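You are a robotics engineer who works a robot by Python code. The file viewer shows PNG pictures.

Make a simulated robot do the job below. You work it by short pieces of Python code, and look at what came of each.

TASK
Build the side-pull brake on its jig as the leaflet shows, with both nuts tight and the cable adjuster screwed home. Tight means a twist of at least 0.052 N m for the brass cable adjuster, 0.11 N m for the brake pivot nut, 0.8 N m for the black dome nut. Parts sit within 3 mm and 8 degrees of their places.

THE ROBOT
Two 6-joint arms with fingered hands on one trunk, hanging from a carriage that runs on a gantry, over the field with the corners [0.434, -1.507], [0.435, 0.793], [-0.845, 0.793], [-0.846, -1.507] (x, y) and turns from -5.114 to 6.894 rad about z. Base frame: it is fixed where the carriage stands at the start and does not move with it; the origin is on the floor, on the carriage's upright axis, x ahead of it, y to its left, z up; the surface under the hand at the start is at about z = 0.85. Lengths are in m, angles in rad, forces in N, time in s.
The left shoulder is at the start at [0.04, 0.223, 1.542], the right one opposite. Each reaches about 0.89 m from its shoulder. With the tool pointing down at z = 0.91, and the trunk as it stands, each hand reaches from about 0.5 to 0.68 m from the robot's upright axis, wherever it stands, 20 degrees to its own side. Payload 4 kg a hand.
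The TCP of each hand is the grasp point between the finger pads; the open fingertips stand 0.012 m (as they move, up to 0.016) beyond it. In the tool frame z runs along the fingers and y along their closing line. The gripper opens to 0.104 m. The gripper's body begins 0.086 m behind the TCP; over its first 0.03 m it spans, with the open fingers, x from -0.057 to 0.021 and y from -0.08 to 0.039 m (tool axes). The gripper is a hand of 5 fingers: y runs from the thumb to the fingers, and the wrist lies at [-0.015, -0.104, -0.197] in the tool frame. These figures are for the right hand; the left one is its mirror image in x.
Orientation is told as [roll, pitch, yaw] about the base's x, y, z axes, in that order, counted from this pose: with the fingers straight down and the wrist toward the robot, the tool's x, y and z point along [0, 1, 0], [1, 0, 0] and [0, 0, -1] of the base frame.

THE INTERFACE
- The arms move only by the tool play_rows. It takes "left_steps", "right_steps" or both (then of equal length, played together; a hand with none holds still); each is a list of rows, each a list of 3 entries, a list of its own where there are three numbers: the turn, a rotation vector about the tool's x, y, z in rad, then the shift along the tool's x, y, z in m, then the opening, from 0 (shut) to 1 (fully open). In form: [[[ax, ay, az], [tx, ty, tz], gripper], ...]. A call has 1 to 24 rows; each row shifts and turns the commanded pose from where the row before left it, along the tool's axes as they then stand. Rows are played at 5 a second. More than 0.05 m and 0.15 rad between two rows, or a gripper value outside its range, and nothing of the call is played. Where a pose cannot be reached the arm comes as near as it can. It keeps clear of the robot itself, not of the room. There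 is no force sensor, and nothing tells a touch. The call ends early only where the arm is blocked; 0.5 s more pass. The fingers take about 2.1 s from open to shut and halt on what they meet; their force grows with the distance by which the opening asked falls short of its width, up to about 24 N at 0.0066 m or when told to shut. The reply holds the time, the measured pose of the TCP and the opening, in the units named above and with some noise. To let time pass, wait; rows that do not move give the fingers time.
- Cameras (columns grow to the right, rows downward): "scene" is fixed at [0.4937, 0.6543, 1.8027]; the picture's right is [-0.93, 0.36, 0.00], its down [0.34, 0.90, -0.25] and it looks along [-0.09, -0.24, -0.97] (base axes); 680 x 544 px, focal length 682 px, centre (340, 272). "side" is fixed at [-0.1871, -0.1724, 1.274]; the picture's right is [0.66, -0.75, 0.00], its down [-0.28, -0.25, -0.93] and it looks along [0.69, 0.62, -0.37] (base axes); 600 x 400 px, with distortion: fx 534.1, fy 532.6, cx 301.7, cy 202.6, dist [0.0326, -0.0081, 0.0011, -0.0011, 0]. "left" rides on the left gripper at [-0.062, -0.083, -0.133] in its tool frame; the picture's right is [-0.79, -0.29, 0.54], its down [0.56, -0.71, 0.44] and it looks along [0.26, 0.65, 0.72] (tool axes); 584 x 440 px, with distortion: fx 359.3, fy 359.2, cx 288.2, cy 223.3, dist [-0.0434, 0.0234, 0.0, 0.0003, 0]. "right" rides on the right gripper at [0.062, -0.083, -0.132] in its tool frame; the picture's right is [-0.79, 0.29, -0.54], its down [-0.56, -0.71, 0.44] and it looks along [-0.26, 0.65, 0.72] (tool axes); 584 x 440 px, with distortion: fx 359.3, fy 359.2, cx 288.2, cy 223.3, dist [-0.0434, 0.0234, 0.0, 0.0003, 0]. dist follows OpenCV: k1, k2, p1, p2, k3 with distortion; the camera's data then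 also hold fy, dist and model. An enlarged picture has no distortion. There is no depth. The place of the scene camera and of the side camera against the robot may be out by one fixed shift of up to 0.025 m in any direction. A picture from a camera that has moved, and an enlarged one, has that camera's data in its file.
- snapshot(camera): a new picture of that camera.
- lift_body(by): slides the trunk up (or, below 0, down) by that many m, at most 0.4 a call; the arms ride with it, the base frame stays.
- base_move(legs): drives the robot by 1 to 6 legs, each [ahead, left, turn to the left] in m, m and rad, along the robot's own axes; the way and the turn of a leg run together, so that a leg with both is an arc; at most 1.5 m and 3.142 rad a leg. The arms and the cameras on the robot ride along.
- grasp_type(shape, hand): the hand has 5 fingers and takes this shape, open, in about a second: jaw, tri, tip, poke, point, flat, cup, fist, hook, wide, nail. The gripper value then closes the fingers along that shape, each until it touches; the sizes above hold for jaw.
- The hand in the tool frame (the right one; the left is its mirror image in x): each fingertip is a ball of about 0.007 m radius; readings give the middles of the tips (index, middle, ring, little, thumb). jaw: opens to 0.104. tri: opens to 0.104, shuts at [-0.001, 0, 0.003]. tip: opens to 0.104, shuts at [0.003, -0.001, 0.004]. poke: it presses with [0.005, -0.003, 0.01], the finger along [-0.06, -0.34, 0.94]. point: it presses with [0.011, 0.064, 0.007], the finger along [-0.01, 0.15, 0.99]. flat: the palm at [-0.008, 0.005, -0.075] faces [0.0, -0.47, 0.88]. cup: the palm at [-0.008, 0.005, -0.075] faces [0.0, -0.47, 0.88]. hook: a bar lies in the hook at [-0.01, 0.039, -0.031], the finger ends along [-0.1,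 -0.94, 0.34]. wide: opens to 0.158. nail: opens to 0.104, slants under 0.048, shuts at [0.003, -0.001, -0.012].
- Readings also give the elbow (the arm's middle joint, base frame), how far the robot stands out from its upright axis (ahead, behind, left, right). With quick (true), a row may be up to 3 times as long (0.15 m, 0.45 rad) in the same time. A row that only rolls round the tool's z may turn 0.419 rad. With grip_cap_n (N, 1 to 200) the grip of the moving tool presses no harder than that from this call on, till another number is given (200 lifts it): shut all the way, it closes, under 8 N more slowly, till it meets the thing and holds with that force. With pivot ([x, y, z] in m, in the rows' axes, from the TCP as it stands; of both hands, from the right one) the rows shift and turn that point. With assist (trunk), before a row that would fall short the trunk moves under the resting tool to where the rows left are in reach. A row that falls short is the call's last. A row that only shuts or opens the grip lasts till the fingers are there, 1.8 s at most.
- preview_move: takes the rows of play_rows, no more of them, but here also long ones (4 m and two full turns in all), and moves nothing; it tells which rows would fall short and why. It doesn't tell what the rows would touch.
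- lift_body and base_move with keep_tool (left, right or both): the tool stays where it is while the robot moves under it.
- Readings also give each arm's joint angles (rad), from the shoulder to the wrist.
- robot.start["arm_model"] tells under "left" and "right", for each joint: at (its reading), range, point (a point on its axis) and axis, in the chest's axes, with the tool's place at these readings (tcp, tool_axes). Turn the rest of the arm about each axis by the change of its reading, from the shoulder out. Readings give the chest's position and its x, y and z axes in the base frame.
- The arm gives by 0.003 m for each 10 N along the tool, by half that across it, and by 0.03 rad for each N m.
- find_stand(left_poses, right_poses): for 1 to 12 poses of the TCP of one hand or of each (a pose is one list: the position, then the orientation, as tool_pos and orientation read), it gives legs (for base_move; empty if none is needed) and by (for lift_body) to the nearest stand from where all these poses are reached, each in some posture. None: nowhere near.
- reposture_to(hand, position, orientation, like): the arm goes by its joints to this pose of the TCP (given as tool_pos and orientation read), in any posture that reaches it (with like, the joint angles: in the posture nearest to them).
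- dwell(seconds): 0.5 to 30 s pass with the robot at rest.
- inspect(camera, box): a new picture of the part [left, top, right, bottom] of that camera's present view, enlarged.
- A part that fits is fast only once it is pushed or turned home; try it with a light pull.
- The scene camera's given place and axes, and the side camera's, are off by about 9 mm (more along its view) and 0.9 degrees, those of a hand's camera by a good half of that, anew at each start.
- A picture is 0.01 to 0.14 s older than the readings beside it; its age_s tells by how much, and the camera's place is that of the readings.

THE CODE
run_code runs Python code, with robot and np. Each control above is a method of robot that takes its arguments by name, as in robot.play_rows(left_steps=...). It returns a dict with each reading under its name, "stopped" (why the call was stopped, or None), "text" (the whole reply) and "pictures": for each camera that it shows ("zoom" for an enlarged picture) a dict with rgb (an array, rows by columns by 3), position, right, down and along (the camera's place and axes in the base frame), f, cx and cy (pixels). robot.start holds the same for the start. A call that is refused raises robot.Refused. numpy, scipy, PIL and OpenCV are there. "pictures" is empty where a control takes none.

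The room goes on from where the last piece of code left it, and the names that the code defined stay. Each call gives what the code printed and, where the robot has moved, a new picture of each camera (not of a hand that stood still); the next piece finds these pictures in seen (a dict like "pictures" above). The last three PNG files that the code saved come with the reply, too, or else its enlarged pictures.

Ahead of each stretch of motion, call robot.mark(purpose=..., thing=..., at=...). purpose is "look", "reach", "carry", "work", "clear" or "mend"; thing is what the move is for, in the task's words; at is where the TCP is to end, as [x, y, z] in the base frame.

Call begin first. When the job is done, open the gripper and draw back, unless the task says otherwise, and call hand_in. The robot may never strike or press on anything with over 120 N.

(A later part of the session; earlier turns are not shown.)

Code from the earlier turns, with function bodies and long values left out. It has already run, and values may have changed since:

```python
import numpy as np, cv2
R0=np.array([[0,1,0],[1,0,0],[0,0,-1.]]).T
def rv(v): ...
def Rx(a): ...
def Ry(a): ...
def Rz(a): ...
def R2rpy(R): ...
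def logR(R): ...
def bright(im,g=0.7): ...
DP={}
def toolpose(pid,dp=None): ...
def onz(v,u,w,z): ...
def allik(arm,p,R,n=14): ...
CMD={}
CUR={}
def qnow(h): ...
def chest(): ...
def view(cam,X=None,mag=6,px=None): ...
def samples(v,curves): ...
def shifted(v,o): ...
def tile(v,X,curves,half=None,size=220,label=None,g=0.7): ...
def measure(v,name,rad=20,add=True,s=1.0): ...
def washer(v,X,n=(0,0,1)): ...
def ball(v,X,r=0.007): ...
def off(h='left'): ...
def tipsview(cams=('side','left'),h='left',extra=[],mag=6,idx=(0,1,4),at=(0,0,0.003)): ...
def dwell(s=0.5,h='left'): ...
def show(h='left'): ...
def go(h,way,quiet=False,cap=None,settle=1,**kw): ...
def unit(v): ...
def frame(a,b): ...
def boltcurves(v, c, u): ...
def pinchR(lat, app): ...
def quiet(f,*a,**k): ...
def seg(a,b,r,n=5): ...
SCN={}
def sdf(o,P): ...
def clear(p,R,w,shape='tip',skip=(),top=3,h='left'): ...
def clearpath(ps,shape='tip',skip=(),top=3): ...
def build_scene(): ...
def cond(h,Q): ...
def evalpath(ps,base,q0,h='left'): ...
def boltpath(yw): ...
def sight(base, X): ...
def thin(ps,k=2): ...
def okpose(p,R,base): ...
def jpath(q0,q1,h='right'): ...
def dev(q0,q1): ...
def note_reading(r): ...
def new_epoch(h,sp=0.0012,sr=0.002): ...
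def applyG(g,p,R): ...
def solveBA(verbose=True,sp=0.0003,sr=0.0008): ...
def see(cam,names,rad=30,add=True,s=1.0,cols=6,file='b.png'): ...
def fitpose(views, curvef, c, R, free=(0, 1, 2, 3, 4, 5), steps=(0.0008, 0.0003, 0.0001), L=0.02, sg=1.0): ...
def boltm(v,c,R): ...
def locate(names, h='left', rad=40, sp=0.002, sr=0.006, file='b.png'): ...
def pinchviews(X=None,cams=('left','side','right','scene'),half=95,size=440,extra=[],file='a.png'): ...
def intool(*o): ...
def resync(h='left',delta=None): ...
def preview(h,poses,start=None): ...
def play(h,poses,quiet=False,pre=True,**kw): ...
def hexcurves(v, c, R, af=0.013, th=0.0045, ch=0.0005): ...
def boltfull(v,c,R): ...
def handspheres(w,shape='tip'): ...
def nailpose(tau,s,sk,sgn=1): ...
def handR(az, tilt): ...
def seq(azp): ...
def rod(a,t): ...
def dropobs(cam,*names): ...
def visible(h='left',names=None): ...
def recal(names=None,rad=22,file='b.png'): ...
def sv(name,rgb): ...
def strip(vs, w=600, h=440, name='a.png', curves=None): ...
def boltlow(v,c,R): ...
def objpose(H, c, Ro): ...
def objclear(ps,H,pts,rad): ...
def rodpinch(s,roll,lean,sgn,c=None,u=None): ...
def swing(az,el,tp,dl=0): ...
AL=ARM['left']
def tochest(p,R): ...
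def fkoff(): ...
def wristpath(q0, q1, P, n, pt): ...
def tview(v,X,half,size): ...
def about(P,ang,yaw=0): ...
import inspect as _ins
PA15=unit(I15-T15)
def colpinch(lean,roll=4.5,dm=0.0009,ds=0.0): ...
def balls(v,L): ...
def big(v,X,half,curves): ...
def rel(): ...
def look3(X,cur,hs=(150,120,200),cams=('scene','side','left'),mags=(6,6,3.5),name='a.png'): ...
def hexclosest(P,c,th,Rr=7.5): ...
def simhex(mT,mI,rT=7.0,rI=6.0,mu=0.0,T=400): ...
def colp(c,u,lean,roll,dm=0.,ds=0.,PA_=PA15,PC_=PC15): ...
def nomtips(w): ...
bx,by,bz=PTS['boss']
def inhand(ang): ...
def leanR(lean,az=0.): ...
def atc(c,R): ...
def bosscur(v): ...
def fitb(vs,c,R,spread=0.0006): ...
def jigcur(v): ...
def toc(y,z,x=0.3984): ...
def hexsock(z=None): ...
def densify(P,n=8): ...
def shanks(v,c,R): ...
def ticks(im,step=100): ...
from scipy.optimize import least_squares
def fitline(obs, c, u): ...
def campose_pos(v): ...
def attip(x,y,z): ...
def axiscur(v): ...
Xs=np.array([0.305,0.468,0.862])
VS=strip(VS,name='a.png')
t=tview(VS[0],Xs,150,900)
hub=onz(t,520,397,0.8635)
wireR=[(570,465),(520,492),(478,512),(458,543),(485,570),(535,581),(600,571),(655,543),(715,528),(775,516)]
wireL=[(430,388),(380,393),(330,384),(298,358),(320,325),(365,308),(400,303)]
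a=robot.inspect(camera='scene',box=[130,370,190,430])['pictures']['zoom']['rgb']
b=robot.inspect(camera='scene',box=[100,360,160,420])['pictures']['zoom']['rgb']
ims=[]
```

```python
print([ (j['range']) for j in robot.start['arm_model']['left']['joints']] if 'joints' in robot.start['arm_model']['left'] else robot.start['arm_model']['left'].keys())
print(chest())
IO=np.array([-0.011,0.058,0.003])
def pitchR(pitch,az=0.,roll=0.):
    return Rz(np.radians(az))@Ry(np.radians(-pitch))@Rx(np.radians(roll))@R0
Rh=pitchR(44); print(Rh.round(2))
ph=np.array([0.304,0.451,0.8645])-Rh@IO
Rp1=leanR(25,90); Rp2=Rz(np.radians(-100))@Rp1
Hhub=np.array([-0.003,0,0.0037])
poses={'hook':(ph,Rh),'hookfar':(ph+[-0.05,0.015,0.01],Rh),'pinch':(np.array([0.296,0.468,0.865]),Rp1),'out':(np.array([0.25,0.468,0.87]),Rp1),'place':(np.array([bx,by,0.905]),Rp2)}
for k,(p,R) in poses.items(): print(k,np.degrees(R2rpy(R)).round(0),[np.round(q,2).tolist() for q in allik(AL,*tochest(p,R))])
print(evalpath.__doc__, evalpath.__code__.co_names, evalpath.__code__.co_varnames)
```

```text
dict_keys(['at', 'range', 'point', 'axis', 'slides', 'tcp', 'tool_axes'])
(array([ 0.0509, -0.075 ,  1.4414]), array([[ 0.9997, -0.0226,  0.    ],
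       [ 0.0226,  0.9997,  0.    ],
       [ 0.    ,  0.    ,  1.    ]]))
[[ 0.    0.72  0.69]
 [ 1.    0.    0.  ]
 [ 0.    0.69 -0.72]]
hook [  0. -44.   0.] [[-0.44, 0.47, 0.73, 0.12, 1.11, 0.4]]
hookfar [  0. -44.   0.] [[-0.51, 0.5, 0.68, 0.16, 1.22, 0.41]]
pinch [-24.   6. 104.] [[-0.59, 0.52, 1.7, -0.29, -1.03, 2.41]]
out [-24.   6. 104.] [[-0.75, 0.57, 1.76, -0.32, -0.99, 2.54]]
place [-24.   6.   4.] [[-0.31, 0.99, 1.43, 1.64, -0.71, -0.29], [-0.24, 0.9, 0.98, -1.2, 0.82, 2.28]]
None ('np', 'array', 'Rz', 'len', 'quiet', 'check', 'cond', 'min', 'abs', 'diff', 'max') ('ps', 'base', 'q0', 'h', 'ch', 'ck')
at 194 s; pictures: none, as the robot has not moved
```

```python
print(robot.start['arm_model']['left']['range'])
SCN['table']=SCN['table']; print(SCN['table'],SCN['railR'],SCN['block'])
Hs=handspheres(0.104,'tip')
for k in ['index','thumb']: print(k,np.array(Hs[k]).round(3).tolist())
fd=unit(np.array([0,0.08,1.]))
def hookR(az,alpha,rho):
    d=Rz(np.radians(az))@np.array([np.cos(np.radians(alpha)),0,-np.sin(np.radians(alpha))])
    up=unit(np.array([0,0,1.])-d*d[2]); y=rv(d*np.radians(-rho))@up
    return frame(d,y)@frame(fd,np.array([0,1.,0])).T
for az in [0,20,40]:
  for rho in [0,30,50,70,90]:
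    al=np.degrees(np.arctan(np.tan(np.radians(43))*np.cos(np.radians(az))))
    R=hookR(az,al,rho); p=np.array([0.304,0.451,0.8645])-R@IO
    print(az,rho,np.degrees(R2rpy(R)).round(0),'cam',(p+R@[-0.062,-0.083,-0.133]).round(3),[np.round(q,2).tolist() for q in allik(AL,*tochest(p,R))],clear(p,R,0.104,'tip',top=3,skip=('base',)))
```

```text
[[-1.15192, 2.96706], [-0.40143, 2.56563], [0.0, 0.0], [0.03491, 2.51327], [-2.86234, 2.86234], [-2.00713, 2.00713], [-3.00197, 3.00197]]
('box', [0.272, -1.0, np.float64(0.8212958704792601)], [0.72, 0.722, np.float64(0.8512958704792601)]) ('box', [np.float64(0.3047464435564934), np.float64(0.4117521387906265), np.float64(0.8512958704792601)], [np.float64(0.4247464435564934), np.float64(0.4217521387906265), np.float64(0.8789958704792601)]) ('box', [np.float64(0.3077464435564934), np.float64(0.4502521387906265), np.float64(0.8839958704792601)], [np.float64(0.32574644355649335), np.float64(0.4752521387906265), np.float64(0.8999958704792601)])
index [[-0.007, 0.059, 0.004, 0.008], [-0.007, 0.062, -0.001, 0.008], [-0.008, 0.064, -0.006, 0.008], [-0.008, 0.067, -0.011, 0.008], [-0.008, 0.067, -0.011, 0.009], [-0.008, 0.062, -0.019, 0.009], [-0.009, 0.056, -0.027, 0.009], [-0.009, 0.051, -0.035, 0.009], [-0.009, 0.051, -0.035, 0.011], [-0.01, 0.045, -0.047, 0.011], [-0.01, 0.039, -0.059, 0.011], [-0.01, 0.034, -0.071, 0.011], [-0.011, 0.028, -0.083, 0.011]]
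thumb [[0.0, -0.06, 0.003, 0.008], [0.0, -0.062, -0.003, 0.008], [0.0, -0.065, -0.01, 0.008], [0.0, -0.067, -0.016, 0.008], [0.0, -0.067, -0.016, 0.01], [0.0, -0.062, -0.026, 0.01], [0.0, -0.058, -0.036, 0.01], [0.0, -0.054, -0.046, 0.01], [0.0, -0.054, -0.046, 0.015], [-0.001, -0.051, -0.057, 0.015], [-0.002, -0.048, -0.068, 0.015], [-0.002, -0.045, -0.079, 0.015], [-0.003, -0.042, -0.09, 0.015]]
0 0 [  0. -42.   0.] cam [0.108 0.4   0.87 ] [[-0.48, 0.49, 0.8, 0.14, 1.05, 0.39]] [(-9.5, 'index', 'deck'), (-1.8, 'index', 'block'), (5.6, 'index', 'table')]
0 30 [-27. -35.  38.] cam [0.137 0.342 0.901] [[-0.62, 0.61, 0.98, -2.57, -0.84, -2.48], [-0.65, 0.42, 1.25, 0.64, 0.7, 0.35]] [(-7.5, 'index', 'deck'), (0.9, 'index', 'block'), (4.1, 'index', 'table')]
0 50 [-38. -24.  57.] cam [0.166 0.319 0.932] [[-0.69, 0.56, 1.15, -2.25, -0.68, -2.52], [-0.73, 0.45, 1.55, 1.27, 0.55, 0.04]] [(-4.7, 'index', 'deck'), (3.2, 'index', 'table'), (3.9, 'index', 'block')]
0 70 [-44. -11.  73.] cam [0.199 0.312 0.967] [[-0.73, 0.5, 1.32, -1.83, -0.56, -2.68], [-0.77, 0.54, 1.74, 1.95, 0.6, -0.25]] [(-1.2, 'index', 'deck'), (0.9, 'thumb', 'table'), (2.5, 'index', 'table')]
0 90 [-47.   3.  87.] cam [0.231 0.321 1.002] [[-0.76, 0.63, 1.85, 2.44, 0.74, -0.32]] [(-4.6, 'thumb', 'trayA'), (2.0, 'index', 'table'), (2.4, 'index', 'deck')]
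20 0 [  0. -44.  20.] cam [0.137 0.336 0.864] [[-0.59, 0.57, 0.92, -2.51, -0.93, -2.91], [-0.62, 0.39, 1.22, 0.69, 0.79, -0.09]] [(-8.1, 'index', 'deck'), (-0.5, 'index', 'block'), (5.7, 'index', 'table')]
20 30 [-28. -37.  58.] cam [0.184 0.291 0.896] [[-0.65, 0.34, 1.48, 1.28, 0.72, -0.25], [-0.61, 0.43, 1.07, -2.14, -0.84, -2.88]] [(-4.8, 'index', 'deck'), (3.4, 'index', 'block'), (4.1, 'index', 'table')]
20 50 [-40. -25.  78.] cam [0.218 0.279 0.928] [[-0.66, 0.34, 1.64, 1.72, 0.77, -0.38], [-0.62, 0.35, 1.2, -1.84, -0.78, -2.94]] [(-1.7, 'index', 'deck'), (2.1, 'thumb', 'table'), (3.1, 'index', 'table')]
20 70 [-46. -12.  93.] cam [0.25  0.283 0.964] [[-0.64, 0.38, 1.76, 2.11, 0.89, -0.41]] [(-23.3, 'thumb', 'table'), (-4.6, 'thumb', 'trayA'), (1.7, 'index', 'deck')]
20 90 [-49.   3. 107.] cam [0.276 0.303 1.   ] [[-0.61, 0.46, 1.85, 2.46, 1.04, -0.34]] [(-5.1, 'thumb', 'trayA'), (2.0, 'index', 'table'), (2.6, 'thumb', 'table')]
40 0 [  0. -50.  40.] cam [0.188 0.287 0.844] [[-0.55, 0.26, 1.31, 1.09, 0.9, -0.51]] [(-6.6, 'index', 'deck'), (1.1, 'index', 'block'), (5.8, 'index', 'table')]
40 30 [-33. -41.  81.] cam [0.244 0.258 0.879] [[-0.5, 0.19, 1.43, 1.45, 0.98, -0.45]] [(-2.2, 'index', 'deck'), (4.1, 'index', 'table'), (4.7, 'thumb', 'table')]
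40 50 [-45. -28. 100.] cam [0.278 0.256 0.914] [[-0.47, 0.19, 1.53, 1.72, 1.06, -0.41]] [(-24.8, 'thumb', 'table'), (-3.5, 'middle', 'table'), (-2.0, 'thumb', 'peg0')]
40 70 [-52. -13. 114.] cam [0.304 0.269 0.953] [[-0.45, 0.22, 1.64, 2.01, 1.17, -0.35]] [(-23.2, 'thumb', 'table'), (-14.2, 'thumb', 'trayA'), (-3.5, 'ring', 'table')]
40 90 [-55.   3. 126.] cam [0.319 0.294 0.991] [[-0.42, 0.29, 1.74, 2.32, 1.29, -0.22]] [(-6.5, 'thumb', 'trayA'), (-2.7, 'thumb', 'peg1'), (0.7, 'little', 'table')]
at 194 s; pictures: none, as the robot has not moved
```

```python
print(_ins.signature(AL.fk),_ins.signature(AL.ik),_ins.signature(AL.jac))
def fkw(q,h='left'):
    A=AL if h=='left' else AR; p,R=A.fk(np.array(q))[:2]; c,C=chest(); return c+C@p,C@R
print(fkw(qnow('left'))[0],CMD['left'][0])
_hs0=handspheres
def handspheres(w,shape='tip'):
    S=_hs0(w,shape)
    if shape=='tip' and w>0.03:
        f=min(1,(w-0.03)/0.074); h=w/2
        tipc=np.array([-0.007-0.004*f,h+0.007,0.004]); dip=tipc+(1-f)*np.array([-0.001,0.008,-0.015])+f*np.array([0,0.0,-0.017]); pip=(1-f)*np.array([-0.009,0.038,-0.036])+f*np.array([-0.011,0.051,-0.040])
        S['index']=np.array(seg(tipc,dip,0.0075,4)+seg(dip,pip,0.009)+seg(pip,[-0.011,0.028,-0.083],0.011))
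    return S
from scipy.interpolate import CubicSpline, PchipInterpolator
def jpath(qs,Ps,gs,pt=(0,0,0),v=0.03,w=0.12,h='left'):
    # wrist joints run smoothly through qs while the tool point pt follows the spline through Ps
    qs=np.array(qs,float); Ps=np.array(Ps,float); pt=np.array(pt,float)
    d=np.r_[0,np.cumsum(np.linalg.norm(np.diff(Ps,axis=0),axis=1)/v+np.abs(np.diff(qs[:,3:],axis=0)).max(1)/w)]; d/=d[-1]
    Q=PchipInterpolator(d,qs); P=PchipInterpolator(d,Ps); G=PchipInterpolator(d,gs)
    ts=np.linspace(0,1,161); q=qs[0].copy(); F=[]
    for t in ts:
        q[3:]=Q(t)[3:]
        for it in range(8):
            p,R=fkw(q,h); e=P(t)-(p+R@pt)
            if np.linalg.norm(e)<2e-5: break
            J=np.column_stack([((lambda x:x[0]+x[1]@pt)(fkw(q+1e-5*np.eye(6)[k],h))-(p+R@pt))/1e-5 for k in range(3)]); q[:3]+=np.linalg.solve(J.T@J+1e-6*np.eye(3),J.T@e)
        F.append((p,R,float(G(t)),q.copy()))
    s=np.r_[0,np.cumsum([max(np.linalg.norm(b[0]-a[0])/v,np.linalg.norm(logR(a[1].T@b[1]))/w,np.abs(b[3]-a[3]).max()/(1.6*w)) for a,b in zip(F[:-1],F[1:])])]
    n=int(np.ceil(s[-1]))+2; x=np.linspace(0,1,n+1)[1:]; a=1.0/n
    # gentle start and stop
    k=np.minimum(np.minimum(np.arange(1,n+1),np.arange(n,0,-1))/2.,1); sk=np.cumsum(k); sk=sk/sk[-1]*s[-1]
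    out=[]; qo=[]
    for z in sk:
        i=min(np.searchsorted(s,z,side='right')-1,len(F)-2); f=(z-s[i])/max(s[i+1]-s[i],1e-9); a_,b_=F[i],F[i+1]
        out.append((a_[0]+f*(b_[0]-a_[0]),a_[1]@rv(f*logR(a_[1].T@b_[1])),float(np.clip(a_[2]+f*(b_[2]-a_[2]),0,1)))); qo.append(a_[3]+f*(b_[3]-a_[3]))
    return out,np.array(qo)
def ikw(p,R,q0,h='left'):
    A=AL if h=='left' else AR; r=A.ik(*tochest(p,R),np.array(q0,float)); return r[0] if isinstance(r,tuple) else r
Rh=hookR(0,43,8); pL=np.array([0.266,0.468,0.880])-Rh@IO
qH=ikw(pL,Rh,[-0.5,0.5,0.8,0.2,1.0,0.39]); print(qH,fkw(qH)[0]-pL)
p0,R0_=CMD['left']; q0=ikw(p0,R0_,qnow('left')); print(q0)
qa=q0.copy(); qb=q0+(qH-q0)*0.45; qc=q0+(qH-q0)*0.9
ps,qo=jpath([q0,qa,qb,qc,qH],[p0,p0+[-0.002,-0.004,0.045],[0.31,0.455,0.965],pL+[-0.004,0,0.045],pL],[0.27,0.3,0.8,1,1])
print(len(ps),clearpath(ps,'tip',top=5)); print(qo[::3].round(2))
```

```text
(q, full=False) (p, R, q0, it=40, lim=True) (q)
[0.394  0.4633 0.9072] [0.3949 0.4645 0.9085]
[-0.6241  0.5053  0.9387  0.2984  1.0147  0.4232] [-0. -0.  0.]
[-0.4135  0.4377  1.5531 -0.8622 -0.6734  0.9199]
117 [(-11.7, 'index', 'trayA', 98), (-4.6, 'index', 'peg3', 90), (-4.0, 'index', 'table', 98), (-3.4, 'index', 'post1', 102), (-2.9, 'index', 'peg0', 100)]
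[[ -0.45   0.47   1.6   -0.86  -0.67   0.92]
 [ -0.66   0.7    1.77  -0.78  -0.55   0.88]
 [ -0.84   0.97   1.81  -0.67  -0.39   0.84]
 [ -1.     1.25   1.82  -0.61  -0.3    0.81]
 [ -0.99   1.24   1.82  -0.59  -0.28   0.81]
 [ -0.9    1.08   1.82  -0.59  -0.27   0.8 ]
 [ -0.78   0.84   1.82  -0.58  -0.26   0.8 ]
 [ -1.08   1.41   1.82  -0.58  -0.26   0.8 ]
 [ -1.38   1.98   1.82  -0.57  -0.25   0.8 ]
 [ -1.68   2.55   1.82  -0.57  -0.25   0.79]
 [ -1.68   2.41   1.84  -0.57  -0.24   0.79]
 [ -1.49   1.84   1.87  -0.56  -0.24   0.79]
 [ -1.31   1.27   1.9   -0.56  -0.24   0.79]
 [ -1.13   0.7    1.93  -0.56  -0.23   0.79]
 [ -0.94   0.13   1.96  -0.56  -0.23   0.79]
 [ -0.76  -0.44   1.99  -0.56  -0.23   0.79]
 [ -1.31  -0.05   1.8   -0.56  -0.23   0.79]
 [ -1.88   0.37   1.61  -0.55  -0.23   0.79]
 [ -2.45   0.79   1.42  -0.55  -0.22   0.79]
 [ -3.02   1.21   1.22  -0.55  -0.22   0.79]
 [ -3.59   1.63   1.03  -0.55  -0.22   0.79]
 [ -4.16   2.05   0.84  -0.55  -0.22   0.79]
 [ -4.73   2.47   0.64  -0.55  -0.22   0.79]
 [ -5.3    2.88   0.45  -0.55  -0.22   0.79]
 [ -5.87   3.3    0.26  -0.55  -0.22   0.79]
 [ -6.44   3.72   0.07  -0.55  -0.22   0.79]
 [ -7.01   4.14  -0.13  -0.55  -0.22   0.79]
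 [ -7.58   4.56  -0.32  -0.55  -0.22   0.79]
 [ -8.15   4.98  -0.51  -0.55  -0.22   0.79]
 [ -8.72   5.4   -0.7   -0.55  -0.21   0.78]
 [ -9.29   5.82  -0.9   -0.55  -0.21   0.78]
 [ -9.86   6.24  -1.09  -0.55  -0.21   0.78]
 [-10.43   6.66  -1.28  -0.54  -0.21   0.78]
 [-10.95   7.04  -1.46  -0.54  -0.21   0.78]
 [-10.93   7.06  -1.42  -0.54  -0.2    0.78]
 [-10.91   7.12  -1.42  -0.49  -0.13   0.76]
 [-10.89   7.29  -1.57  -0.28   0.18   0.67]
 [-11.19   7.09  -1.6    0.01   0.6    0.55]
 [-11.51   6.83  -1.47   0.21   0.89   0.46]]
at 194 s; pictures: none, as the robot has not moved
```

```python
def jpath(qs,gs,v=0.03,w=0.12,h='left',end=None,start=None):
    qs=np.array(qs,float)
    d=np.r_[0,np.cumsum([max(np.linalg.norm(fkw(a,h)[0]-fkw(b,h)[0])/v,np.abs(a-b).max()/w) for a,b in zip(qs[:-1],qs[1:])])]; d/=d[-1]
    Q=PchipInterpolator(d,qs); G=PchipInterpolator(d,gs)
    F=[fkw(Q(t),h)+(float(G(t)),Q(t)) for t in np.linspace(0,1,201)]
    s=np.r_[0,np.cumsum([max(np.linalg.norm(b[0]-a[0])/v,np.linalg.norm(logR(a[1].T@b[1]))/w,np.abs(b[3]-a[3]).max()/(1.6*w)) for a,b in zip(F[:-1],F[1:])])]
    n=int(np.ceil(s[-1]))+1
    k=np.minimum(np.minimum(np.arange(1,n+1),np.arange(n,0,-1))/2.,1); sk=np.cumsum(k); sk=sk/sk[-1]*s[-1]
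    out=[]; qo=[]
    for z in sk:
        i=min(np.searchsorted(s,z,side='right')-1,len(F)-2); f=(z-s[i])/max(s[i+1]-s[i],1e-9); a_,b_=F[i],F[i+1]
        out.append((a_[0]+f*(b_[0]-a_[0]),a_[1]@rv(f*logR(a_[1].T@b_[1])),float(np.clip(a_[2]+f*(b_[2]-a_[2]),0,1)))); qo.append(a_[3]+f*(b_[3]-a_[3]))
    return out,np.array(qo)
qa=ikw(p0+[-0.002,-0.004,0.045],R0_,q0)
Rh2=hookR(0,52,8); qc=ikw(pL+[0.0,0,0.05],Rh2,qH)
ps,qo=jpath([q0,qa,qc,qH],[0.27,0.3,1,1])
print(len(ps),clearpath(ps,'tip',top=5))
for (p,R,g),q in zip(ps,qo): print(p.round(3),np.degrees(R2rpy(R)).round(0),round(g,2),q.round(2))
```

```text
19 [(-22.0, 'index', 'table', 8), (-12.5, 'thumb', 'block', 4), (-10.8, 'index', 'base', 8), (-10.3, 'middle', 'deck', 8), (-9.9, 'index', 'railR', 6)]
[0.396 0.464 0.923] [ 38. -14.  12.] 0.28 [-0.43  0.45  1.6  -0.83 -0.71  0.89]
[0.399 0.461 0.951] [ 38. -15.  12.] 0.29 [-0.45  0.48  1.71 -0.77 -0.77  0.84]
[0.379 0.463 0.94 ] [ 36. -10.  11.] 0.32 [-0.5   0.51  1.74 -0.66 -0.78  0.76]
[0.36  0.462 0.919] [34. -6.  9.] 0.36 [-0.54  0.53  1.74 -0.55 -0.74  0.7 ]
[0.342 0.456 0.897] [30. -2.  6.] 0.41 [-0.58  0.56  1.73 -0.43 -0.68  0.63]
[0.324 0.447 0.877] [25.  0.  3.] 0.46 [-0.62  0.58  1.73 -0.3  -0.6   0.57]
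[0.307 0.435 0.86 ] [19.  1.  0.] 0.53 [-0.67  0.6   1.72 -0.16 -0.5   0.51]
[0.29  0.423 0.847] [13.  0. -2.] 0.59 [-0.71  0.62  1.7  -0.02 -0.38  0.44]
[0.274 0.412 0.839] [ 7. -2. -4.] 0.67 [-0.76  0.65  1.69  0.12 -0.24  0.38]
[0.261 0.406 0.838] [ 2. -6. -3.] 0.74 [-0.81  0.67  1.67  0.27 -0.09  0.31]
[0.251 0.407 0.843] [ -2. -11.  -2.] 0.81 [-0.86  0.69  1.64  0.41  0.07  0.25]
[0.242 0.416 0.852] [ -5. -17.   1.] 0.88 [-0.9   0.7   1.62  0.54  0.23  0.2 ]
[0.234 0.431 0.864] [ -6. -22.   5.] 0.94 [-0.93  0.72  1.59  0.65  0.39  0.16]
[0.226 0.452 0.879] [ -7. -28.   8.] 0.98 [-0.96  0.73  1.55  0.73  0.55  0.13]
[0.22  0.475 0.895] [ -6. -34.  10.] 1.0 [-0.97  0.73  1.49  0.75  0.7   0.12]
[0.215 0.497 0.894] [ -4. -40.  10.] 1.0 [-0.88  0.67  1.33  0.65  0.83  0.19]
[0.214 0.497 0.875] [ -4. -42.  10.] 1.0 [-0.77  0.6   1.15  0.5   0.93  0.29]
[0.218 0.481 0.852] [ -6. -42.  11.] 1.0 [-0.66  0.53  1.    0.36  0.99  0.39]
[0.22  0.471 0.842] [ -8. -42.  11.] 1.0 [-0.62  0.51  0.94  0.3   1.01  0.42]
at 194 s; pictures: none, as the robot has not moved
```

```python
def jpath2(qs,Ps,gs,pt=(0,0,0),v=0.03,w=0.12,h='left',W=(1,1,1,0.3,0.3,0.1)):
    qs=np.array(qs,float); Ps=np.array(Ps,float); pt=np.array(pt,float); W=np.diag(W)
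    d=np.r_[0,np.cumsum(np.maximum(np.linalg.norm(np.diff(Ps,axis=0),axis=1)/v,np.abs(np.diff(qs,axis=0)).max(1)/w))]; d/=d[-1]
    Q=PchipInterpolator(d,qs); P=PchipInterpolator(d,Ps); G=PchipInterpolator(d,gs); F=[]
    def pos(q): p,R=fkw(q,h); return p+R@pt
    for t in np.linspace(0,1,161):
        q=Q(t).copy()
        for it in range(12):
            x=pos(q); e=P(t)-x
            if np.linalg.norm(e)<2e-5: break
            J=np.column_stack([(pos(q+1e-5*np.eye(6)[k])-x)/1e-5 for k in range(6)]); q+=W@J.T@np.linalg.solve(J@W@J.T+1e-6*np.eye(3),e)
        F.append(fkw(q,h)+(float(G(t)),q.copy()))
    s=np.r_[0,np.cumsum([max(np.linalg.norm(b[0]-a[0])/v,np.linalg.norm(logR(a[1].T@b[1]))/w,np.abs(b[3]-a[3]).max()/(1.6*w)) for a,b in zip(F[:-1],F[1:])])]
    n=int(np.ceil(s[-1]))+1
    k=np.minimum(np.minimum(np.arange(1,n+1),np.arange(n,0,-1))/2.,1); sk=np.cumsum(k); sk=sk/sk[-1]*s[-1]
    out=[]; qo=[]
    for z in sk:
        i=min(np.searchsorted(s,z,side='right')-1,len(F)-2); f=(z-s[i])/max(s[i+1]-s[i],1e-9); a_,b_=F[i],F[i+1]
        out.append((a_[0]+f*(b_[0]-a_[0]),a_[1]@rv(f*logR(a_[1].T@b_[1])),float(np.clip(a_[2]+f*(b_[2]-a_[2]),0,1)))); qo.append(a_[3]+f*(b_[3]-a_[3]))
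    return out,np.array(qo)
qm=qa+(qH-qa)*0.5; qn=qa+(qH-qa)*0.9
ps,qo=jpath2([q0,qa,qm,qn,qH],[p0,p0+[-0.002,-0.004,0.045],[0.305,0.45,0.945],[0.228,0.465,0.885],pL],[0.27,0.3,0.7,1,1])
print(len(ps),clearpath(ps,'tip',top=5))
for (p,R,g),q in zip(ps,qo): print(p.round(3),np.degrees(R2rpy(R)).round(0),round(g,2),q.round(2))
```

```text
1]
[0.316 0.45  0.947] [43.  4. -9.] 0.66 [-0.86  0.82  1.89 -0.62 -0.73  0.72]
[0.315 0.45  0.947] [41. -0. -4.] 0.66 [-0.8   0.71  1.89 -0.63 -0.74  0.73]
[0.315 0.45  0.947] [40. -1. -1.] 0.66 [-0.8   0.68  1.94 -0.64 -0.81  0.73]
[0.315 0.45  0.947] [42.  5. -5.] 0.66 [-0.91  0.78  2.08 -0.63 -1.    0.74]
[0.315 0.45  0.947] [43. 10. -9.] 0.66 [-1.03  0.87  2.22 -0.62 -1.19  0.74]
[0.315 0.45  0.947] [ 44.  16. -13.] 0.66 [-1.15  0.97  2.35 -0.61 -1.37  0.75]
[0.315 0.45  0.947] [ 45.  22. -16.] 0.66 [-1.26  1.07  2.49 -0.59 -1.56  0.75]
[0.315 0.45  0.947] [ 45.  27. -20.] 0.66 [-1.38  1.17  2.63 -0.58 -1.75  0.76]
[0.315 0.45  0.947] [ 45.  33. -24.] 0.66 [-1.5   1.26  2.77 -0.57 -1.94  0.76]
[0.315 0.45  0.947] [ 44.  39. -28.] 0.66 [-1.61  1.36  2.91 -0.56 -2.13  0.77]
[0.315 0.45  0.947] [ 42.  44. -33.] 0.66 [-1.73  1.46  3.05 -0.55 -2.32  0.77]
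[0.315 0.45  0.946] [ 40.  50. -39.] 0.66 [-1.85  1.56  3.19 -0.54 -2.5   0.78]
[0.315 0.45  0.946] [ 36.  55. -45.] 0.66 [-1.96  1.65  3.32 -0.53 -2.69  0.79]
[0.315 0.45  0.946] [ 31.  60. -54.] 0.66 [-2.08  1.75  3.46 -0.52 -2.88  0.79]
[0.314 0.45  0.946] [ 24.  64. -64.] 0.66 [-2.2   1.85  3.6  -0.51 -3.07  0.8 ]
[0.314 0.45  0.946] [ 13.  68. -78.] 0.66 [-2.31  1.95  3.74 -0.5  -3.26  0.8 ]
[0.314 0.45  0.946] [ -2.  70. -96.] 0.66 [-2.43  2.05  3.88 -0.49 -3.44  0.81]
[0.314 0.45  0.946] [ -19.   70. -115.] 0.66 [-2.55  2.14  4.02 -0.48 -3.63  0.81]
[0.314 0.45  0.946] [ -35.   69. -134.] 0.66 [-2.66  2.24  4.16 -0.47 -3.82  0.82]
[0.314 0.45  0.946] [ -47.   66. -150.] 0.66 [-2.78  2.34  4.3  -0.46 -4.01  0.82]
[0.314 0.45  0.946] [ -56.   62. -162.] 0.66 [-2.9   2.44  4.43 -0.45 -4.2   0.83]
[0.314 0.45  0.946] [ -63.   57. -171.] 0.66 [-3.01  2.53  4.57 -0.44 -4.39  0.83]
[0.314 0.45  0.946] [ -67.   52. -178.] 0.66 [-3.13  2.63  4.71 -0.43 -4.57  0.84]
[0.314 0.45  0.946] [-70.  48. 177.] 0.66 [-3.21  2.71  4.78 -0.43 -4.66  0.84]
[0.314 0.45  0.946] [-72.  46. 175.] 0.66 [-3.19  2.71  4.66 -0.47 -4.47  0.86]
[0.314 0.45  0.946] [-74.  44. 172.] 0.66 [-3.16  2.72  4.54 -0.52 -4.28  0.87]
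[0.314 0.45  0.946] [-76.  42. 170.] 0.66 [-3.14  2.73  4.42 -0.56 -4.08  0.89]
[0.314 0.45  0.946] [-77.  40. 169.] 0.66 [-3.12  2.74  4.3  -0.6  -3.89  0.9 ]
[0.314 0.45  0.946] [-79.  38. 167.] 0.66 [-3.09  2.75  4.18 -0.64 -3.7   0.92]
[0.314 0.45  0.946] [-80.  36. 165.] 0.66 [-3.07  2.76  4.06 -0.68 -3.51  0.93]
[0.314 0.45  0.946] [-82.  34. 164.] 0.66 [-3.05  2.76  3.94 -0.72 -3.32  0.94]
[0.314 0.45  0.946] [-83.  32. 162.] 0.66 [-3.02  2.77  3.82 -0.76 -3.13  0.96]
[0.313 0.45  0.946] [-84.  30. 161.] 0.66 [-3.    2.78  3.7  -0.8  -2.93  0.97]
[0.313 0.45  0.946] [-85.  28. 160.] 0.66 [-2.98  2.79  3.58 -0.84 -2.74  0.99]
[0.313 0.45  0.946] [-87.  26. 158.] 0.66 [-2.96  2.8   3.46 -0.89 -2.55  1.  ]
[0.313 0.45  0.946] [-87.  24. 157.] 0.67 [-2.93  2.8   3.34 -0.93 -2.36  1.02]
[0.313 0.45  0.946] [-88.  22. 156.] 0.67 [-2.91  2.81  3.22 -0.97 -2.17  1.03]
[0.313 0.45  0.946] [-89.  20. 155.] 0.67 [-2.89  2.82  3.11 -1.01 -1.97  1.04]
[0.313 0.45  0.946] [-90.  17. 154.] 0.67 [-2.86  2.83  2.99 -1.05 -1.78  1.06]
[0.313 0.45  0.946] [-91.  15. 153.] 0.67 [-2.84  2.84  2.87 -1.09 -1.59  1.07]
[0.313 0.45  0.946] [-92.  13. 152.] 0.67 [-2.82  2.85  2.75 -1.13 -1.4   1.09]
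[0.313 0.45  0.946] [-92.  11. 151.] 0.67 [-2.79  2.85  2.63 -1.17 -1.21  1.1 ]
[0.313 0.45  0.946] [-93.   9. 150.] 0.67 [-2.77  2.86  2.51 -1.21 -1.02  1.12]
[0.313 0.45  0.946] [-93.   6. 150.] 0.67 [-2.75  2.87  2.39 -1.25 -0.82  1.13]
[0.313 0.45  0.946] [-94.   4. 149.] 0.67 [-2.72  2.88  2.27 -1.3  -0.63  1.14]
[0.313 0.45  0.946] [-95.   2. 148.] 0.67 [-2.7   2.89  2.15 -1.34 -0.44  1.16]
[0.313 0.45  0.946] [-95.  -0. 147.] 0.67 [-2.68  2.9   2.03 -1.38 -0.25  1.17]
[0.313 0.45  0.946] [-96.  -3. 147.] 0.67 [-2.65  2.9   1.91 -1.42 -0.06  1.19]
[0.313 0.45  0.946] [-96.  -5. 146.] 0.67 [-2.63  2.91  1.79 -1.46  0.13  1.2 ]
[0.313 0.45  0.946] [-96.  -7. 145.] 0.67 [-2.61  2.92  1.67 -1.5   0.33  1.22]
[0.313 0.45  0.946] [-97. -10. 145.] 0.67 [-2.58  2.93  1.55 -1.54  0.52  1.23]
[0.313 0.45  0.946] [-97. -12. 144.] 0.67 [-2.56  2.94  1.43 -1.58  0.71  1.24]
[0.313 0.45  0.946] [-98. -14. 143.] 0.67 [-2.54  2.95  1.31 -1.62  0.9   1.26]
[0.313 0.45  0.946] [-98. -16. 143.] 0.67 [-2.52  2.95  1.19 -1.67  1.09  1.27]
[0.313 0.45  0.946] [-98. -19. 142.] 0.67 [-2.49  2.96  1.07 -1.71  1.29  1.29]
[0.313 0.45  0.946] [-99. -21. 141.] 0.67 [-2.47  2.97  0.95 -1.75  1.48  1.3 ]
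[0.313 0.45  0.946] [-99. -23. 141.] 0.67 [-2.45  2.98  0.83 -1.79  1.67  1.32]
[0.312 0.45  0.946] [-99. -26. 140.] 0.67 [-2.41  2.97  0.73 -1.82  1.83  1.33]
[0.312 0.45  0.946] [-99. -30. 135.] 0.67 [-2.31  2.87  0.73 -1.77  1.82  1.31]
[0.312 0.45  0.946] [-99. -35. 129.] 0.67 [-2.21  2.78  0.72 -1.72  1.81  1.29]
[0.312 0.45  0.946] [-99. -39. 124.] 0.67 [-2.11  2.68  0.72 -1.67  1.79  1.27]
[0.312 0.45  0.946] [-98. -44. 118.] 0.67 [-2.01  2.58  0.72 -1.62  1.78  1.26]
[0.312 0.45  0.946] [-96. -48. 111.] 0.67 [-1.91  2.48  0.72 -1.56  1.77  1.24]
[0.312 0.45  0.946] [-93. -52. 104.] 0.67 [-1.81  2.38  0.72 -1.51  1.75  1.22]
[0.312 0.45  0.946] [-88. -56.  95.] 0.67 [-1.71  2.28  0.72 -1.46  1.74  1.21]
[0.312 0.45  0.946] [-83. -59.  85.] 0.67 [-1.6   2.18  0.71 -1.41  1.73  1.19]
[0.312 0.45  0.946] [-75. -62.  74.] 0.67 [-1.5   2.09  0.71 -1.36  1.71  1.17]
[0.312 0.45  0.946] [-67. -64.  60.] 0.67 [-1.4   1.99  0.71 -1.31  1.7   1.15]
[0.312 0.45  0.946] [-57. -64.  46.] 0.67 [-1.3   1.89  0.71 -1.26  1.69  1.14]
[0.312 0.45  0.946] [-46. -64.  32.] 0.67 [-1.2   1.79  0.71 -1.21  1.67  1.12]
[0.312 0.45  0.946] [-37. -63.  18.] 0.67 [-1.1   1.69  0.71 -1.16  1.66  1.1 ]
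[0.312 0.45  0.946] [-28. -60.   6.] 0.67 [-1.    1.59  0.71 -1.11  1.64  1.08]
[0.311 0.45  0.946] [-22. -57.  -5.] 0.67 [-0.9   1.49  0.7  -1.06  1.63  1.07]
[0.311 0.45  0.946] [-17. -54. -14.] 0.67 [-0.8   1.39  0.7  -1.01  1.62  1.05]
[0.311 0.45  0.946] [-14. -50. -22.] 0.67 [-0.7   1.3   0.7  -0.96  1.6   1.03]
[0.311 0.45  0.946] [-11. -46. -29.] 0.67 [-0.59  1.2   0.7  -0.91  1.59  1.01]
[0.311 0.45  0.946] [-10. -41. -36.] 0.67 [-0.49  1.1   0.7  -0.86  1.58  1.  ]
[0.311 0.45  0.946] [ -9. -37. -41.] 0.67 [-0.39  1.    0.7  -0.81  1.56  0.98]
[0.311 0.45  0.946] [ -8. -33. -47.] 0.67 [-0.29  0.9   0.69 -0.76  1.55  0.96]
[0.311 0.45  0.946] [ -5. -32. -47.] 0.68 [-0.36  0.88  0.8  -0.62  1.43  0.9 ]
[0.31  0.45  0.946] [  0. -33. -44.] 0.68 [-0.51  0.89  0.95 -0.44  1.27  0.81]
[0.309 0.45  0.946] [  4. -29. -44.] 0.68 [-0.65  0.95  1.12 -0.34  1.08  0.75]
[0.307 0.45  0.945] [  6. -23. -44.] 0.69 [-0.77  1.03  1.27 -0.27  0.89  0.71]
[0.305 0.45  0.945] [  7. -16. -47.] 0.7 [-0.87  1.12  1.38 -0.22  0.74  0.67]
[0.303 0.45  0.945] [  8. -10. -49.] 0.71 [-0.96  1.22  1.46 -0.19  0.63  0.65]
[0.3   0.45  0.944] [  8.  -4. -53.] 0.72 [-1.04  1.33  1.52 -0.16  0.54  0.63]
[0.297 0.45  0.943] [  7.   1. -58.] 0.73 [-1.12  1.44  1.54 -0.13  0.5   0.62]
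[0.288 0.451 0.94 ] [  4.   2. -59.] 0.77 [-1.18  1.5   1.55 -0.07  0.51  0.59]
[0.282 0.452 0.937] [  5.  -1. -53.] 0.8 [-1.15  1.41  1.54 -0.04  0.51  0.58]
[0.276 0.453 0.934] [  5.  -5. -47.] 0.83 [-1.11  1.31  1.53 -0.01  0.54  0.57]
[0.269 0.454 0.93 ] [  4.  -9. -42.] 0.86 [-1.07  1.22  1.5   0.01  0.57  0.55]
[0.263 0.455 0.926] [  4. -14. -37.] 0.89 [-1.04  1.13  1.47  0.04  0.62  0.54]
[0.255 0.457 0.92 ] [  3. -18. -31.] 0.92 [-1.    1.03  1.43  0.07  0.67  0.53]
[0.248 0.458 0.914] [  2. -23. -26.] 0.95 [-0.96  0.95  1.38  0.1   0.72  0.52]
[0.241 0.46  0.906] [  0. -27. -20.] 0.97 [-0.91  0.86  1.32  0.13  0.78  0.5 ]
[0.234 0.462 0.897] [ -1. -31. -14.] 0.99 [-0.87  0.78  1.26  0.16  0.84  0.48]
[0.229 0.465 0.887] [ -3. -35.  -8.] 1.0 [-0.81  0.7   1.19  0.2   0.9   0.47]
[0.225 0.467 0.873] [ -5. -39.  -1.] 1.0 [-0.75  0.62  1.1   0.24  0.95  0.45]
[0.222 0.469 0.854] [ -7. -41.   7.] 1.0 [-0.67  0.54  1.    0.28  0.99  0.43]
[0.221 0.471 0.842] [ -8. -42.  11.] 1.0 [-0.62  0.51  0.94  0.3   1.01  0.42]
at 194 s; pictures: none, as the robot has not moved
```

```python
def poseAL(A,lean,roll=0.,PA_=None):
    # pinch line (thumb->index) at azimuth A, raised at the thumb by roll, hand leaning to the little-finger side by lean
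    PA_=PA15 if PA_ is None else PA_
    a=np.array([np.cos(np.radians(A))*np.cos(np.radians(roll)),np.sin(np.radians(A))*np.cos(np.radians(roll)),-np.sin(np.radians(roll))]); uh_=np.array([-np.sin(np.radians(A)),np.cos(np.radians(A)),0])
    app=-uh_*np.sin(np.radians(lean))+np.array([0,0,-np.cos(np.radians(lean))])
    return frame(a,app)@frame(PA_,np.array([0,0,1.])).T
SCN['deck']=('box',[0.3007,0.4065,0.878],[0.4287,0.529,0.884]); SCN['rivF']=('cyl',0.297,0.401,0.0036,0.8582)
wO=0.026; IT=np.array([-0.0068,wO/2+0.007,0.004]); TT=np.array([0.0003,-wO/2-0.008,0.003])
for A in [60,75,90]:
  for lean in [40,48,56]:
    for roll in [8,16]:
        R=poseAL(A,lean,roll); p=np.array([0.3035,0.451,0.8655])-R@IT
        q=ikw(p,R,[-0.7,0.6,1.8,-0.6,-0.8,2.6]); ok=np.linalg.norm(fkw(q)[0]-p)<1e-3
        print(A,lean,roll,np.degrees(R2rpy(R)).round(0),'T',(p+R@TT).round(3),q.round(2) if ok else None,clear(p,R,wO,'tip',top=3,skip=('base',)))
```

```text
60 40 8 [-38.  15.  71.] T [0.285 0.415 0.872] [-0.82  0.72  1.53 -0.67 -0.2   2.83] [(-6.1, 'index', 'deck'), (3.0, 'index', 'block'), (6.8, 'index', 'table')]
60 40 16 [-37.  23.  72.] T [0.285 0.416 0.878] [-0.84  0.77  1.64 -0.01 -0.26  2.29] [(-5.2, 'index', 'deck'), (2.9, 'index', 'block'), (6.8, 'index', 'table')]
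60 48 8 [-46.  16.  70.] T [0.284 0.415 0.873] None [(-4.1, 'index', 'deck'), (5.1, 'index', 'block'), (6.8, 'index', 'table')]
60 48 16 [-46.  24.  71.] T [0.285 0.416 0.878] None [(-3.0, 'index', 'deck'), (5.9, 'index', 'block'), (6.8, 'index', 'table')]
60 56 8 [-55.  17.  69.] T [0.284 0.415 0.873] None [(-2.0, 'index', 'deck'), (6.9, 'index', 'table'), (7.1, 'index', 'block')]
60 56 16 [-54.  25.  69.] T [0.285 0.416 0.878] None [(-1.0, 'index', 'deck'), (6.9, 'index', 'table'), (7.1, 'thumb', 'deck')]
75 40 8 [-38.  15.  86.] T [0.295 0.411 0.872] [-0.78  0.6   1.65 -0.48 -0.49  2.7 ] [(-3.6, 'index', 'deck'), (-0.4, 'thumb', 'deck'), (1.5, 'thumb', 'railR')]
75 40 16 [-37.  23.  87.] T [0.295 0.412 0.878] [-0.81  0.67  1.69 -0.2  -0.46  2.58] [(-3.0, 'thumb', 'deck'), (-2.9, 'index', 'deck'), (1.1, 'thumb', 'railR')]
75 48 8 [-46.  16.  85.] T [0.294 0.411 0.873] None [(-1.6, 'index', 'deck'), (-0.5, 'thumb', 'deck'), (1.6, 'thumb', 'railR')]
75 48 16 [-46.  24.  86.] T [0.295 0.412 0.878] None [(-2.8, 'thumb', 'deck'), (-0.8, 'index', 'deck'), (1.3, 'thumb', 'railR')]
75 56 8 [-55.  17.  84.] T [0.294 0.411 0.873] None [(-0.5, 'thumb', 'deck'), (0.4, 'index', 'deck'), (1.8, 'thumb', 'railR')]
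75 56 16 [-54.  25.  84.] T [0.295 0.412 0.878] None [(-2.6, 'thumb', 'deck'), (1.3, 'index', 'deck'), (1.5, 'thumb', 'railR')]
90 40 8 [-38.  15. 101.] T [0.305 0.41  0.872] [-0.7   0.48  1.7  -0.46 -0.75  2.72] [(-8.4, 'thumb', 'deck'), (-6.8, 'thumb', 'railR'), (-1.1, 'index', 'deck')]
90 40 16 [-37.  23. 102.] T [0.305 0.411 0.878] [-0.74  0.57  1.75 -0.26 -0.7   2.72] [(-8.8, 'thumb', 'deck'), (-8.2, 'thumb', 'railR'), (-0.4, 'index', 'deck')]
90 48 8 [-46.  16. 100.] T [0.305 0.41  0.873] None [(-8.1, 'thumb', 'deck'), (-6.9, 'thumb', 'railR'), (0.8, 'index', 'deck')]
90 48 16 [-46.  24. 101.] T [0.305 0.411 0.878] [-0.76  0.54  1.65 -0.51 -0.54  3.  ] [(-8.9, 'thumb', 'deck'), (-8.3, 'thumb', 'railR'), (1.6, 'index', 'deck')]
90 56 8 [-55.  17.  99.] T [0.305 0.41  0.873] None [(-7.5, 'thumb', 'deck'), (-6.9, 'thumb', 'railR'), (2.3, 'index', 'deck')]
90 56 16 [-54.  25.  99.] T [0.305 0.411 0.878] None [(-9.1, 'thumb', 'deck'), (-8.3, 'thumb', 'railR'), (3.1, 'index', 'deck')]
at 194 s; pictures: none, as the robot has not moved
```

```python
import dis
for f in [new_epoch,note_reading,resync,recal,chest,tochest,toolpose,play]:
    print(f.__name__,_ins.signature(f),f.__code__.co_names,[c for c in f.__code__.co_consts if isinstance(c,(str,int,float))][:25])
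print(CUR, type(DP), list(DP.items())[-2:] if isinstance(DP,dict) else DP)
def ikstand(p,R,st,seeds):
    c=np.array([st[0],st[1],1.543+st[2]]); C=Rz(st[3]); out=None
    for s in seeds:
        r=AL.ik(C.T@(p-c),C.T@R,np.array(s,float)); q=r[0] if isinstance(r,tuple) else r
        pp,RR=AL.fk(q)[:2]
        if np.linalg.norm(c+C@pp-p)<5e-4 and np.linalg.norm(logR((C@RR).T@R))<5e-3: return q
    return None
Rv0=lambda yaw: Rz(np.radians(yaw))@R0
TESTS={'hook':(np.array([0.304,0.451,0.8645])-Rh@IO,Rh,[[-0.6,0.5,0.9,0.3,1,0.4]]),
 'hookout':(np.array([0.266,0.47,0.868])-Rh@IO,Rh,[[-0.6,0.5,0.9,0.3,1,0.4]]),
 'pinch':(np.array([0.296,0.468,0.868]),leanR(22,90),[[-0.59,0.52,1.7,-0.29,-1.03,2.41]]),
 'place':(np.array([bx,by,0.905]),leanR(22,-15),[[-0.31,0.99,1.43,1.64,-0.71,-0.29]]),
 'boss0':(np.array([bx,by,0.93]),Rv0(0),[[-0.4,0.5,1.7,0,-0.7,0.6]]),
 'dark':(np.array([0.35,0.61,0.87]),Rv0(10),[[-0.4,0.8,1.5,0.3,-0.7,0.6]]),
 'light':(np.array([0.46,0.64,0.89]),Rv0(70),[[-0.3,0.8,1.3,0.3,-0.9,1.5]]),
 'w1':(np.array([0.489,0.423,0.85]),Rv0(0),[[-0.3,0.5,1.5,0,-0.7,0.6]]),
 'w3':(np.array([0.28,0.191,0.85]),Rv0(-70),[[-0.4,0.,1.7,0,-0.7,-1]])}
for st in [(0.05,0.02,-0.1,0),(0.05,0.08,-0.1,0),(0.05,0.14,-0.1,0),(0.02,0.10,-0.1,0.15),(0.08,0.06,-0.1,0.2),(0.0,0.14,-0.1,0),(0.05,0.10,-0.05,0.1)]:
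    print(st)
    for k,(p,R,sd) in TESTS.items():
        q=ikstand(p,R,st,sd); print('   ',k,None if q is None else q.round(2))
```

```text
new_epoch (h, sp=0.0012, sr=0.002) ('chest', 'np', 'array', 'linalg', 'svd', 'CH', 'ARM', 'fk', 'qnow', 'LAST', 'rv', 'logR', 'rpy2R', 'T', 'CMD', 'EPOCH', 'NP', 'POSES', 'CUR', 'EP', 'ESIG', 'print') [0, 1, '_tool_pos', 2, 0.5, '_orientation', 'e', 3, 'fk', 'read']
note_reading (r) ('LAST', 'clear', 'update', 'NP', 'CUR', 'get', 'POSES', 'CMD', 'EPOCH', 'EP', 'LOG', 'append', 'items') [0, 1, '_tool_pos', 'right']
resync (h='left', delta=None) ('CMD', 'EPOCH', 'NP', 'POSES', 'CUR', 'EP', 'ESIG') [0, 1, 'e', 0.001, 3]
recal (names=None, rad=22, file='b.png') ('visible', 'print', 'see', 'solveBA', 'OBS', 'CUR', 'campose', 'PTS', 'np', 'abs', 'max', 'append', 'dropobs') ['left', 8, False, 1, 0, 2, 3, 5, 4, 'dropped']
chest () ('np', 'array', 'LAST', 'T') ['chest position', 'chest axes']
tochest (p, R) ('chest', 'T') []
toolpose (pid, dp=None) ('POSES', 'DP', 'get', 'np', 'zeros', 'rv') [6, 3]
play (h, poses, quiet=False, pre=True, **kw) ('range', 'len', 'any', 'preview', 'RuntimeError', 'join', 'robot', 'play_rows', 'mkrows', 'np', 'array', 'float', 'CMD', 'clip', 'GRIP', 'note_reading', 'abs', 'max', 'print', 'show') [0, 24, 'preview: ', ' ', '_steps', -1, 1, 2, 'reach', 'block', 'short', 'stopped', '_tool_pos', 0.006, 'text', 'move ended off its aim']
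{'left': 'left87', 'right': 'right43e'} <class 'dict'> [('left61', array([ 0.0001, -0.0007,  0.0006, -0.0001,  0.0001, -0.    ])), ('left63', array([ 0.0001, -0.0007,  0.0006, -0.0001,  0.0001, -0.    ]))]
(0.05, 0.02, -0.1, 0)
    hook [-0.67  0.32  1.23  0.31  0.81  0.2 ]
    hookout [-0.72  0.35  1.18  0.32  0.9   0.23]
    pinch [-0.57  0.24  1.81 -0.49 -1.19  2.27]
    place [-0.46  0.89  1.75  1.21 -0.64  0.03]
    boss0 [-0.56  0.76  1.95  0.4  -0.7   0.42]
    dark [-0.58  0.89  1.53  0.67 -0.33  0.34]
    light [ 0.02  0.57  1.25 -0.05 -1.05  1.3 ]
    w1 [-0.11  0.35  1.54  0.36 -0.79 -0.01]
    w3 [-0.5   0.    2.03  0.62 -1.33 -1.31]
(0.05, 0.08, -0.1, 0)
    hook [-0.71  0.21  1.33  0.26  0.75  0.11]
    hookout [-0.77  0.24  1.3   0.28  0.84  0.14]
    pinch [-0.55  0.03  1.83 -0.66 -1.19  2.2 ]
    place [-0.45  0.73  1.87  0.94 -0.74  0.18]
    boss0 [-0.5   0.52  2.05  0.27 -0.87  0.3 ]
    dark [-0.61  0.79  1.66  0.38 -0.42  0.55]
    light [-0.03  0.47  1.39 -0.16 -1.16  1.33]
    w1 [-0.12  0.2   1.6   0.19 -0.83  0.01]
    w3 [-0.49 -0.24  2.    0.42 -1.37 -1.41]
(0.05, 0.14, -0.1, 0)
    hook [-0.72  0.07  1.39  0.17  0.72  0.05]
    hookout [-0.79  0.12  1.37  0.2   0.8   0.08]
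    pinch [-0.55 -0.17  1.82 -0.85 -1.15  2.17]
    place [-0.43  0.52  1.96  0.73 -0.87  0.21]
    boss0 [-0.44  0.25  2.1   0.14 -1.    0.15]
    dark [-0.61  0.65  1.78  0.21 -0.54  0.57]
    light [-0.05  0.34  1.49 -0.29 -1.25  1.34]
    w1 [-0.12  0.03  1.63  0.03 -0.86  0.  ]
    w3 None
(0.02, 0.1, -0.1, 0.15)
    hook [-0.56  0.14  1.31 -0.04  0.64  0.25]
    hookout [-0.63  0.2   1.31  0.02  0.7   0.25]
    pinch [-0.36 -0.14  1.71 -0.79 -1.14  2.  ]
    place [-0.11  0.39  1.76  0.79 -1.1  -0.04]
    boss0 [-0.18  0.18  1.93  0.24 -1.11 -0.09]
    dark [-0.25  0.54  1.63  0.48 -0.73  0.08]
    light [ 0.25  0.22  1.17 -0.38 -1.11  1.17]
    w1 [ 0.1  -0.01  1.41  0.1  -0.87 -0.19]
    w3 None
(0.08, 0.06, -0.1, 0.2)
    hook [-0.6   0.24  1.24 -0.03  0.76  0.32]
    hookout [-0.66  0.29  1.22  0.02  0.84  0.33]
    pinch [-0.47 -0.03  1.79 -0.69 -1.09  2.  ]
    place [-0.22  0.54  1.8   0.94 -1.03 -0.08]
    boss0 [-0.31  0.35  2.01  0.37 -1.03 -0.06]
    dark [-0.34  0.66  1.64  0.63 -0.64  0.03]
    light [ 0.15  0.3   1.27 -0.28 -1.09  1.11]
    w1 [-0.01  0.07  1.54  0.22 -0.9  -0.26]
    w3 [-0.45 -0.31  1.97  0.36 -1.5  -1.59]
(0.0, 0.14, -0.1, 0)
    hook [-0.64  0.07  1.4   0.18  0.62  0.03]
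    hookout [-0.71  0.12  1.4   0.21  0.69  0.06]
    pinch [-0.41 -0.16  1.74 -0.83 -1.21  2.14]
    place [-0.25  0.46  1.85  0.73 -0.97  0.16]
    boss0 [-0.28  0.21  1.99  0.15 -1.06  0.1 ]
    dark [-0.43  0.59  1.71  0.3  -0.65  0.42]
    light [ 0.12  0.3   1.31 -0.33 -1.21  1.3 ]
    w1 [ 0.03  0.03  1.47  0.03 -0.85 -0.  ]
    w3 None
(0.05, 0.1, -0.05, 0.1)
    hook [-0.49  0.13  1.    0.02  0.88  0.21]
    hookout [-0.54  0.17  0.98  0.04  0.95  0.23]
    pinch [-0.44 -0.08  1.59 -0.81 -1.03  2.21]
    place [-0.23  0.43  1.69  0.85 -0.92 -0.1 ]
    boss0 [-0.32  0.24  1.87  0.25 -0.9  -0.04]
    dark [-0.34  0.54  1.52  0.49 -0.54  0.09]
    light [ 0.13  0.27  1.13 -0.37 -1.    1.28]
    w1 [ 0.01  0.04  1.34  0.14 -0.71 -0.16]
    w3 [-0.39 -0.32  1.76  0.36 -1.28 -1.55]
at 194 s; pictures: none, as the robot has not moved
```

```python
DY=0.11
tipL=np.array([0.258,0.470-DY,0.886]); pL=tipL-Rh@IO
qH=ikw(pL,Rh,[-0.67,0.32,1.23,0.31,0.81,0.2]); print(qH)
def posonly(P,qref,fix):
    free=[k for k in range(6) if k not in fix]
    def f(x):
        q=np.array(qref,float); q[free]=x; return np.r_[(fkw(q)[0]-P)*1e3,(x-np.array(qref)[free])*0.5]
    x=least_squares(f,np.array(qref)[free]).x; q=np.array(qref,float); q[free]=x; return q
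for P in ([0.30,0.39,0.93],[0.30,0.37,0.94],[0.29,0.36,0.92],[0.30,0.35,0.95]):
    qm=posonly(np.array(P),[-0.7,0.6,1.8,-0.25,0.0,0.5],(3,4,5)); print(P,qm.round(2),fkw(qm)[0].round(3),np.degrees(R2rpy(fkw(qm)[1])).round(0))
qm=posonly(np.array([0.295,0.36,0.925]),[-0.7,0.6,1.8,-0.25,0.0,0.5],(3,4,5))
qm1=posonly(np.array([0.35,0.405,0.95]),[-0.6,0.55,1.8,-0.5,-0.45,0.68],(3,4,5))
qm2=posonly(np.array([0.235,0.362,0.895]),[-0.8,0.5,1.5,0.05,0.5,0.32],(3,4,5))
ps,qo=jpath([q0,qa,qm1,qm,qm2,qH],[0.27,0.3,0.45,0.65,1,1])
print(len(ps),clearpath(ps,'tip',top=5))
for (p,R,g),q in zip(ps,qo): print(p.round(3),np.degrees(R2rpy(R)).round(0),round(g,2),q.round(2))
```

```text
[-0.8028  0.3566  1.3302  0.3428  0.8384  0.1786]
[0.3, 0.39, 0.93] [-1.04  1.12  1.85 -0.25  0.    0.5 ] [0.3  0.39 0.93] [ 20.   2. -46.]
[0.3, 0.37, 0.94] [-1.09  1.22  1.9  -0.25  0.    0.5 ] [0.3  0.37 0.94] [ 18.   3. -52.]
[0.29, 0.36, 0.92] [-0.98  0.9   1.87 -0.25  0.    0.5 ] [0.29 0.36 0.92] [ 16.  -6. -36.]
[0.3, 0.35, 0.95] [-1.15  1.38  1.95 -0.25  0.    0.5 ] [0.301 0.35  0.949] [ 17.   6. -62.]
20 [(7.8, 'thumb', 'bolt', 0), (13.7, 'thumb', 'boss', 0), (14.0, 'index', 'bolt', 0), (18.9, 'thumb', 'bigR', 0), (19.9, 'index', 'bigL', 0)]
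[0.396 0.465 0.923] [ 37. -14.  13.] 0.27 [-0.42  0.45  1.61 -0.83 -0.72  0.89]
[0.393 0.461 0.952] [ 37. -14.  12.] 0.3 [-0.47  0.49  1.74 -0.73 -0.79  0.81]
[0.385 0.451 0.961] [ 36. -12.   6.] 0.33 [-0.55  0.56  1.82 -0.65 -0.74  0.76]
[0.377 0.439 0.961] [ 35. -10.  -1.] 0.37 [-0.62  0.61  1.86 -0.61 -0.66  0.74]
[0.367 0.425 0.959] [34. -9. -7.] 0.4 [-0.7   0.67  1.89 -0.57 -0.58  0.72]
[0.356 0.411 0.954] [ 31.  -7. -13.] 0.43 [-0.76  0.72  1.91 -0.52 -0.49  0.69]
[0.343 0.4   0.945] [ 29.  -5. -19.] 0.47 [-0.82  0.77  1.92 -0.47 -0.4   0.66]
[0.327 0.39  0.937] [ 26.  -4. -24.] 0.51 [-0.88  0.83  1.91 -0.42 -0.3   0.62]
[0.311 0.38  0.93 ] [ 23.  -3. -30.] 0.56 [-0.93  0.88  1.9  -0.36 -0.2   0.58]
[0.298 0.368 0.925] [ 19.  -4. -35.] 0.61 [-0.98  0.93  1.89 -0.29 -0.07  0.53]
[0.293 0.354 0.925] [ 15.  -8. -38.] 0.7 [-0.99  0.93  1.86 -0.21  0.07  0.47]
[0.279 0.35  0.917] [ 11. -14. -37.] 0.83 [-0.99  0.89  1.8  -0.12  0.22  0.42]
[0.259 0.354 0.906] [  8. -19. -32.] 0.95 [-1.    0.82  1.72 -0.04  0.37  0.37]
[0.238 0.361 0.896] [  5. -23. -27.] 1.0 [-1.    0.75  1.64  0.04  0.49  0.33]
[0.224 0.367 0.888] [  3. -27. -21.] 1.0 [-0.98  0.68  1.57  0.11  0.58  0.29]
[0.219 0.371 0.881] [  1. -31. -15.] 1.0 [-0.95  0.61  1.52  0.17  0.65  0.26]
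[0.217 0.372 0.874] [ -1. -35.  -8.] 1.0 [-0.91  0.54  1.46  0.22  0.71  0.24]
[0.215 0.371 0.865] [ -3. -38.  -1.] 1.0 [-0.87  0.47  1.41  0.27  0.76  0.21]
[0.214 0.366 0.854] [ -6. -41.   7.] 1.0 [-0.82  0.39  1.36  0.32  0.81  0.19]
[0.212 0.363 0.848] [ -8. -42.  11.] 1.0 [-0.8   0.36  1.33  0.34  0.84  0.18]
at 194 s; pictures: none, as the robot has not moved
```

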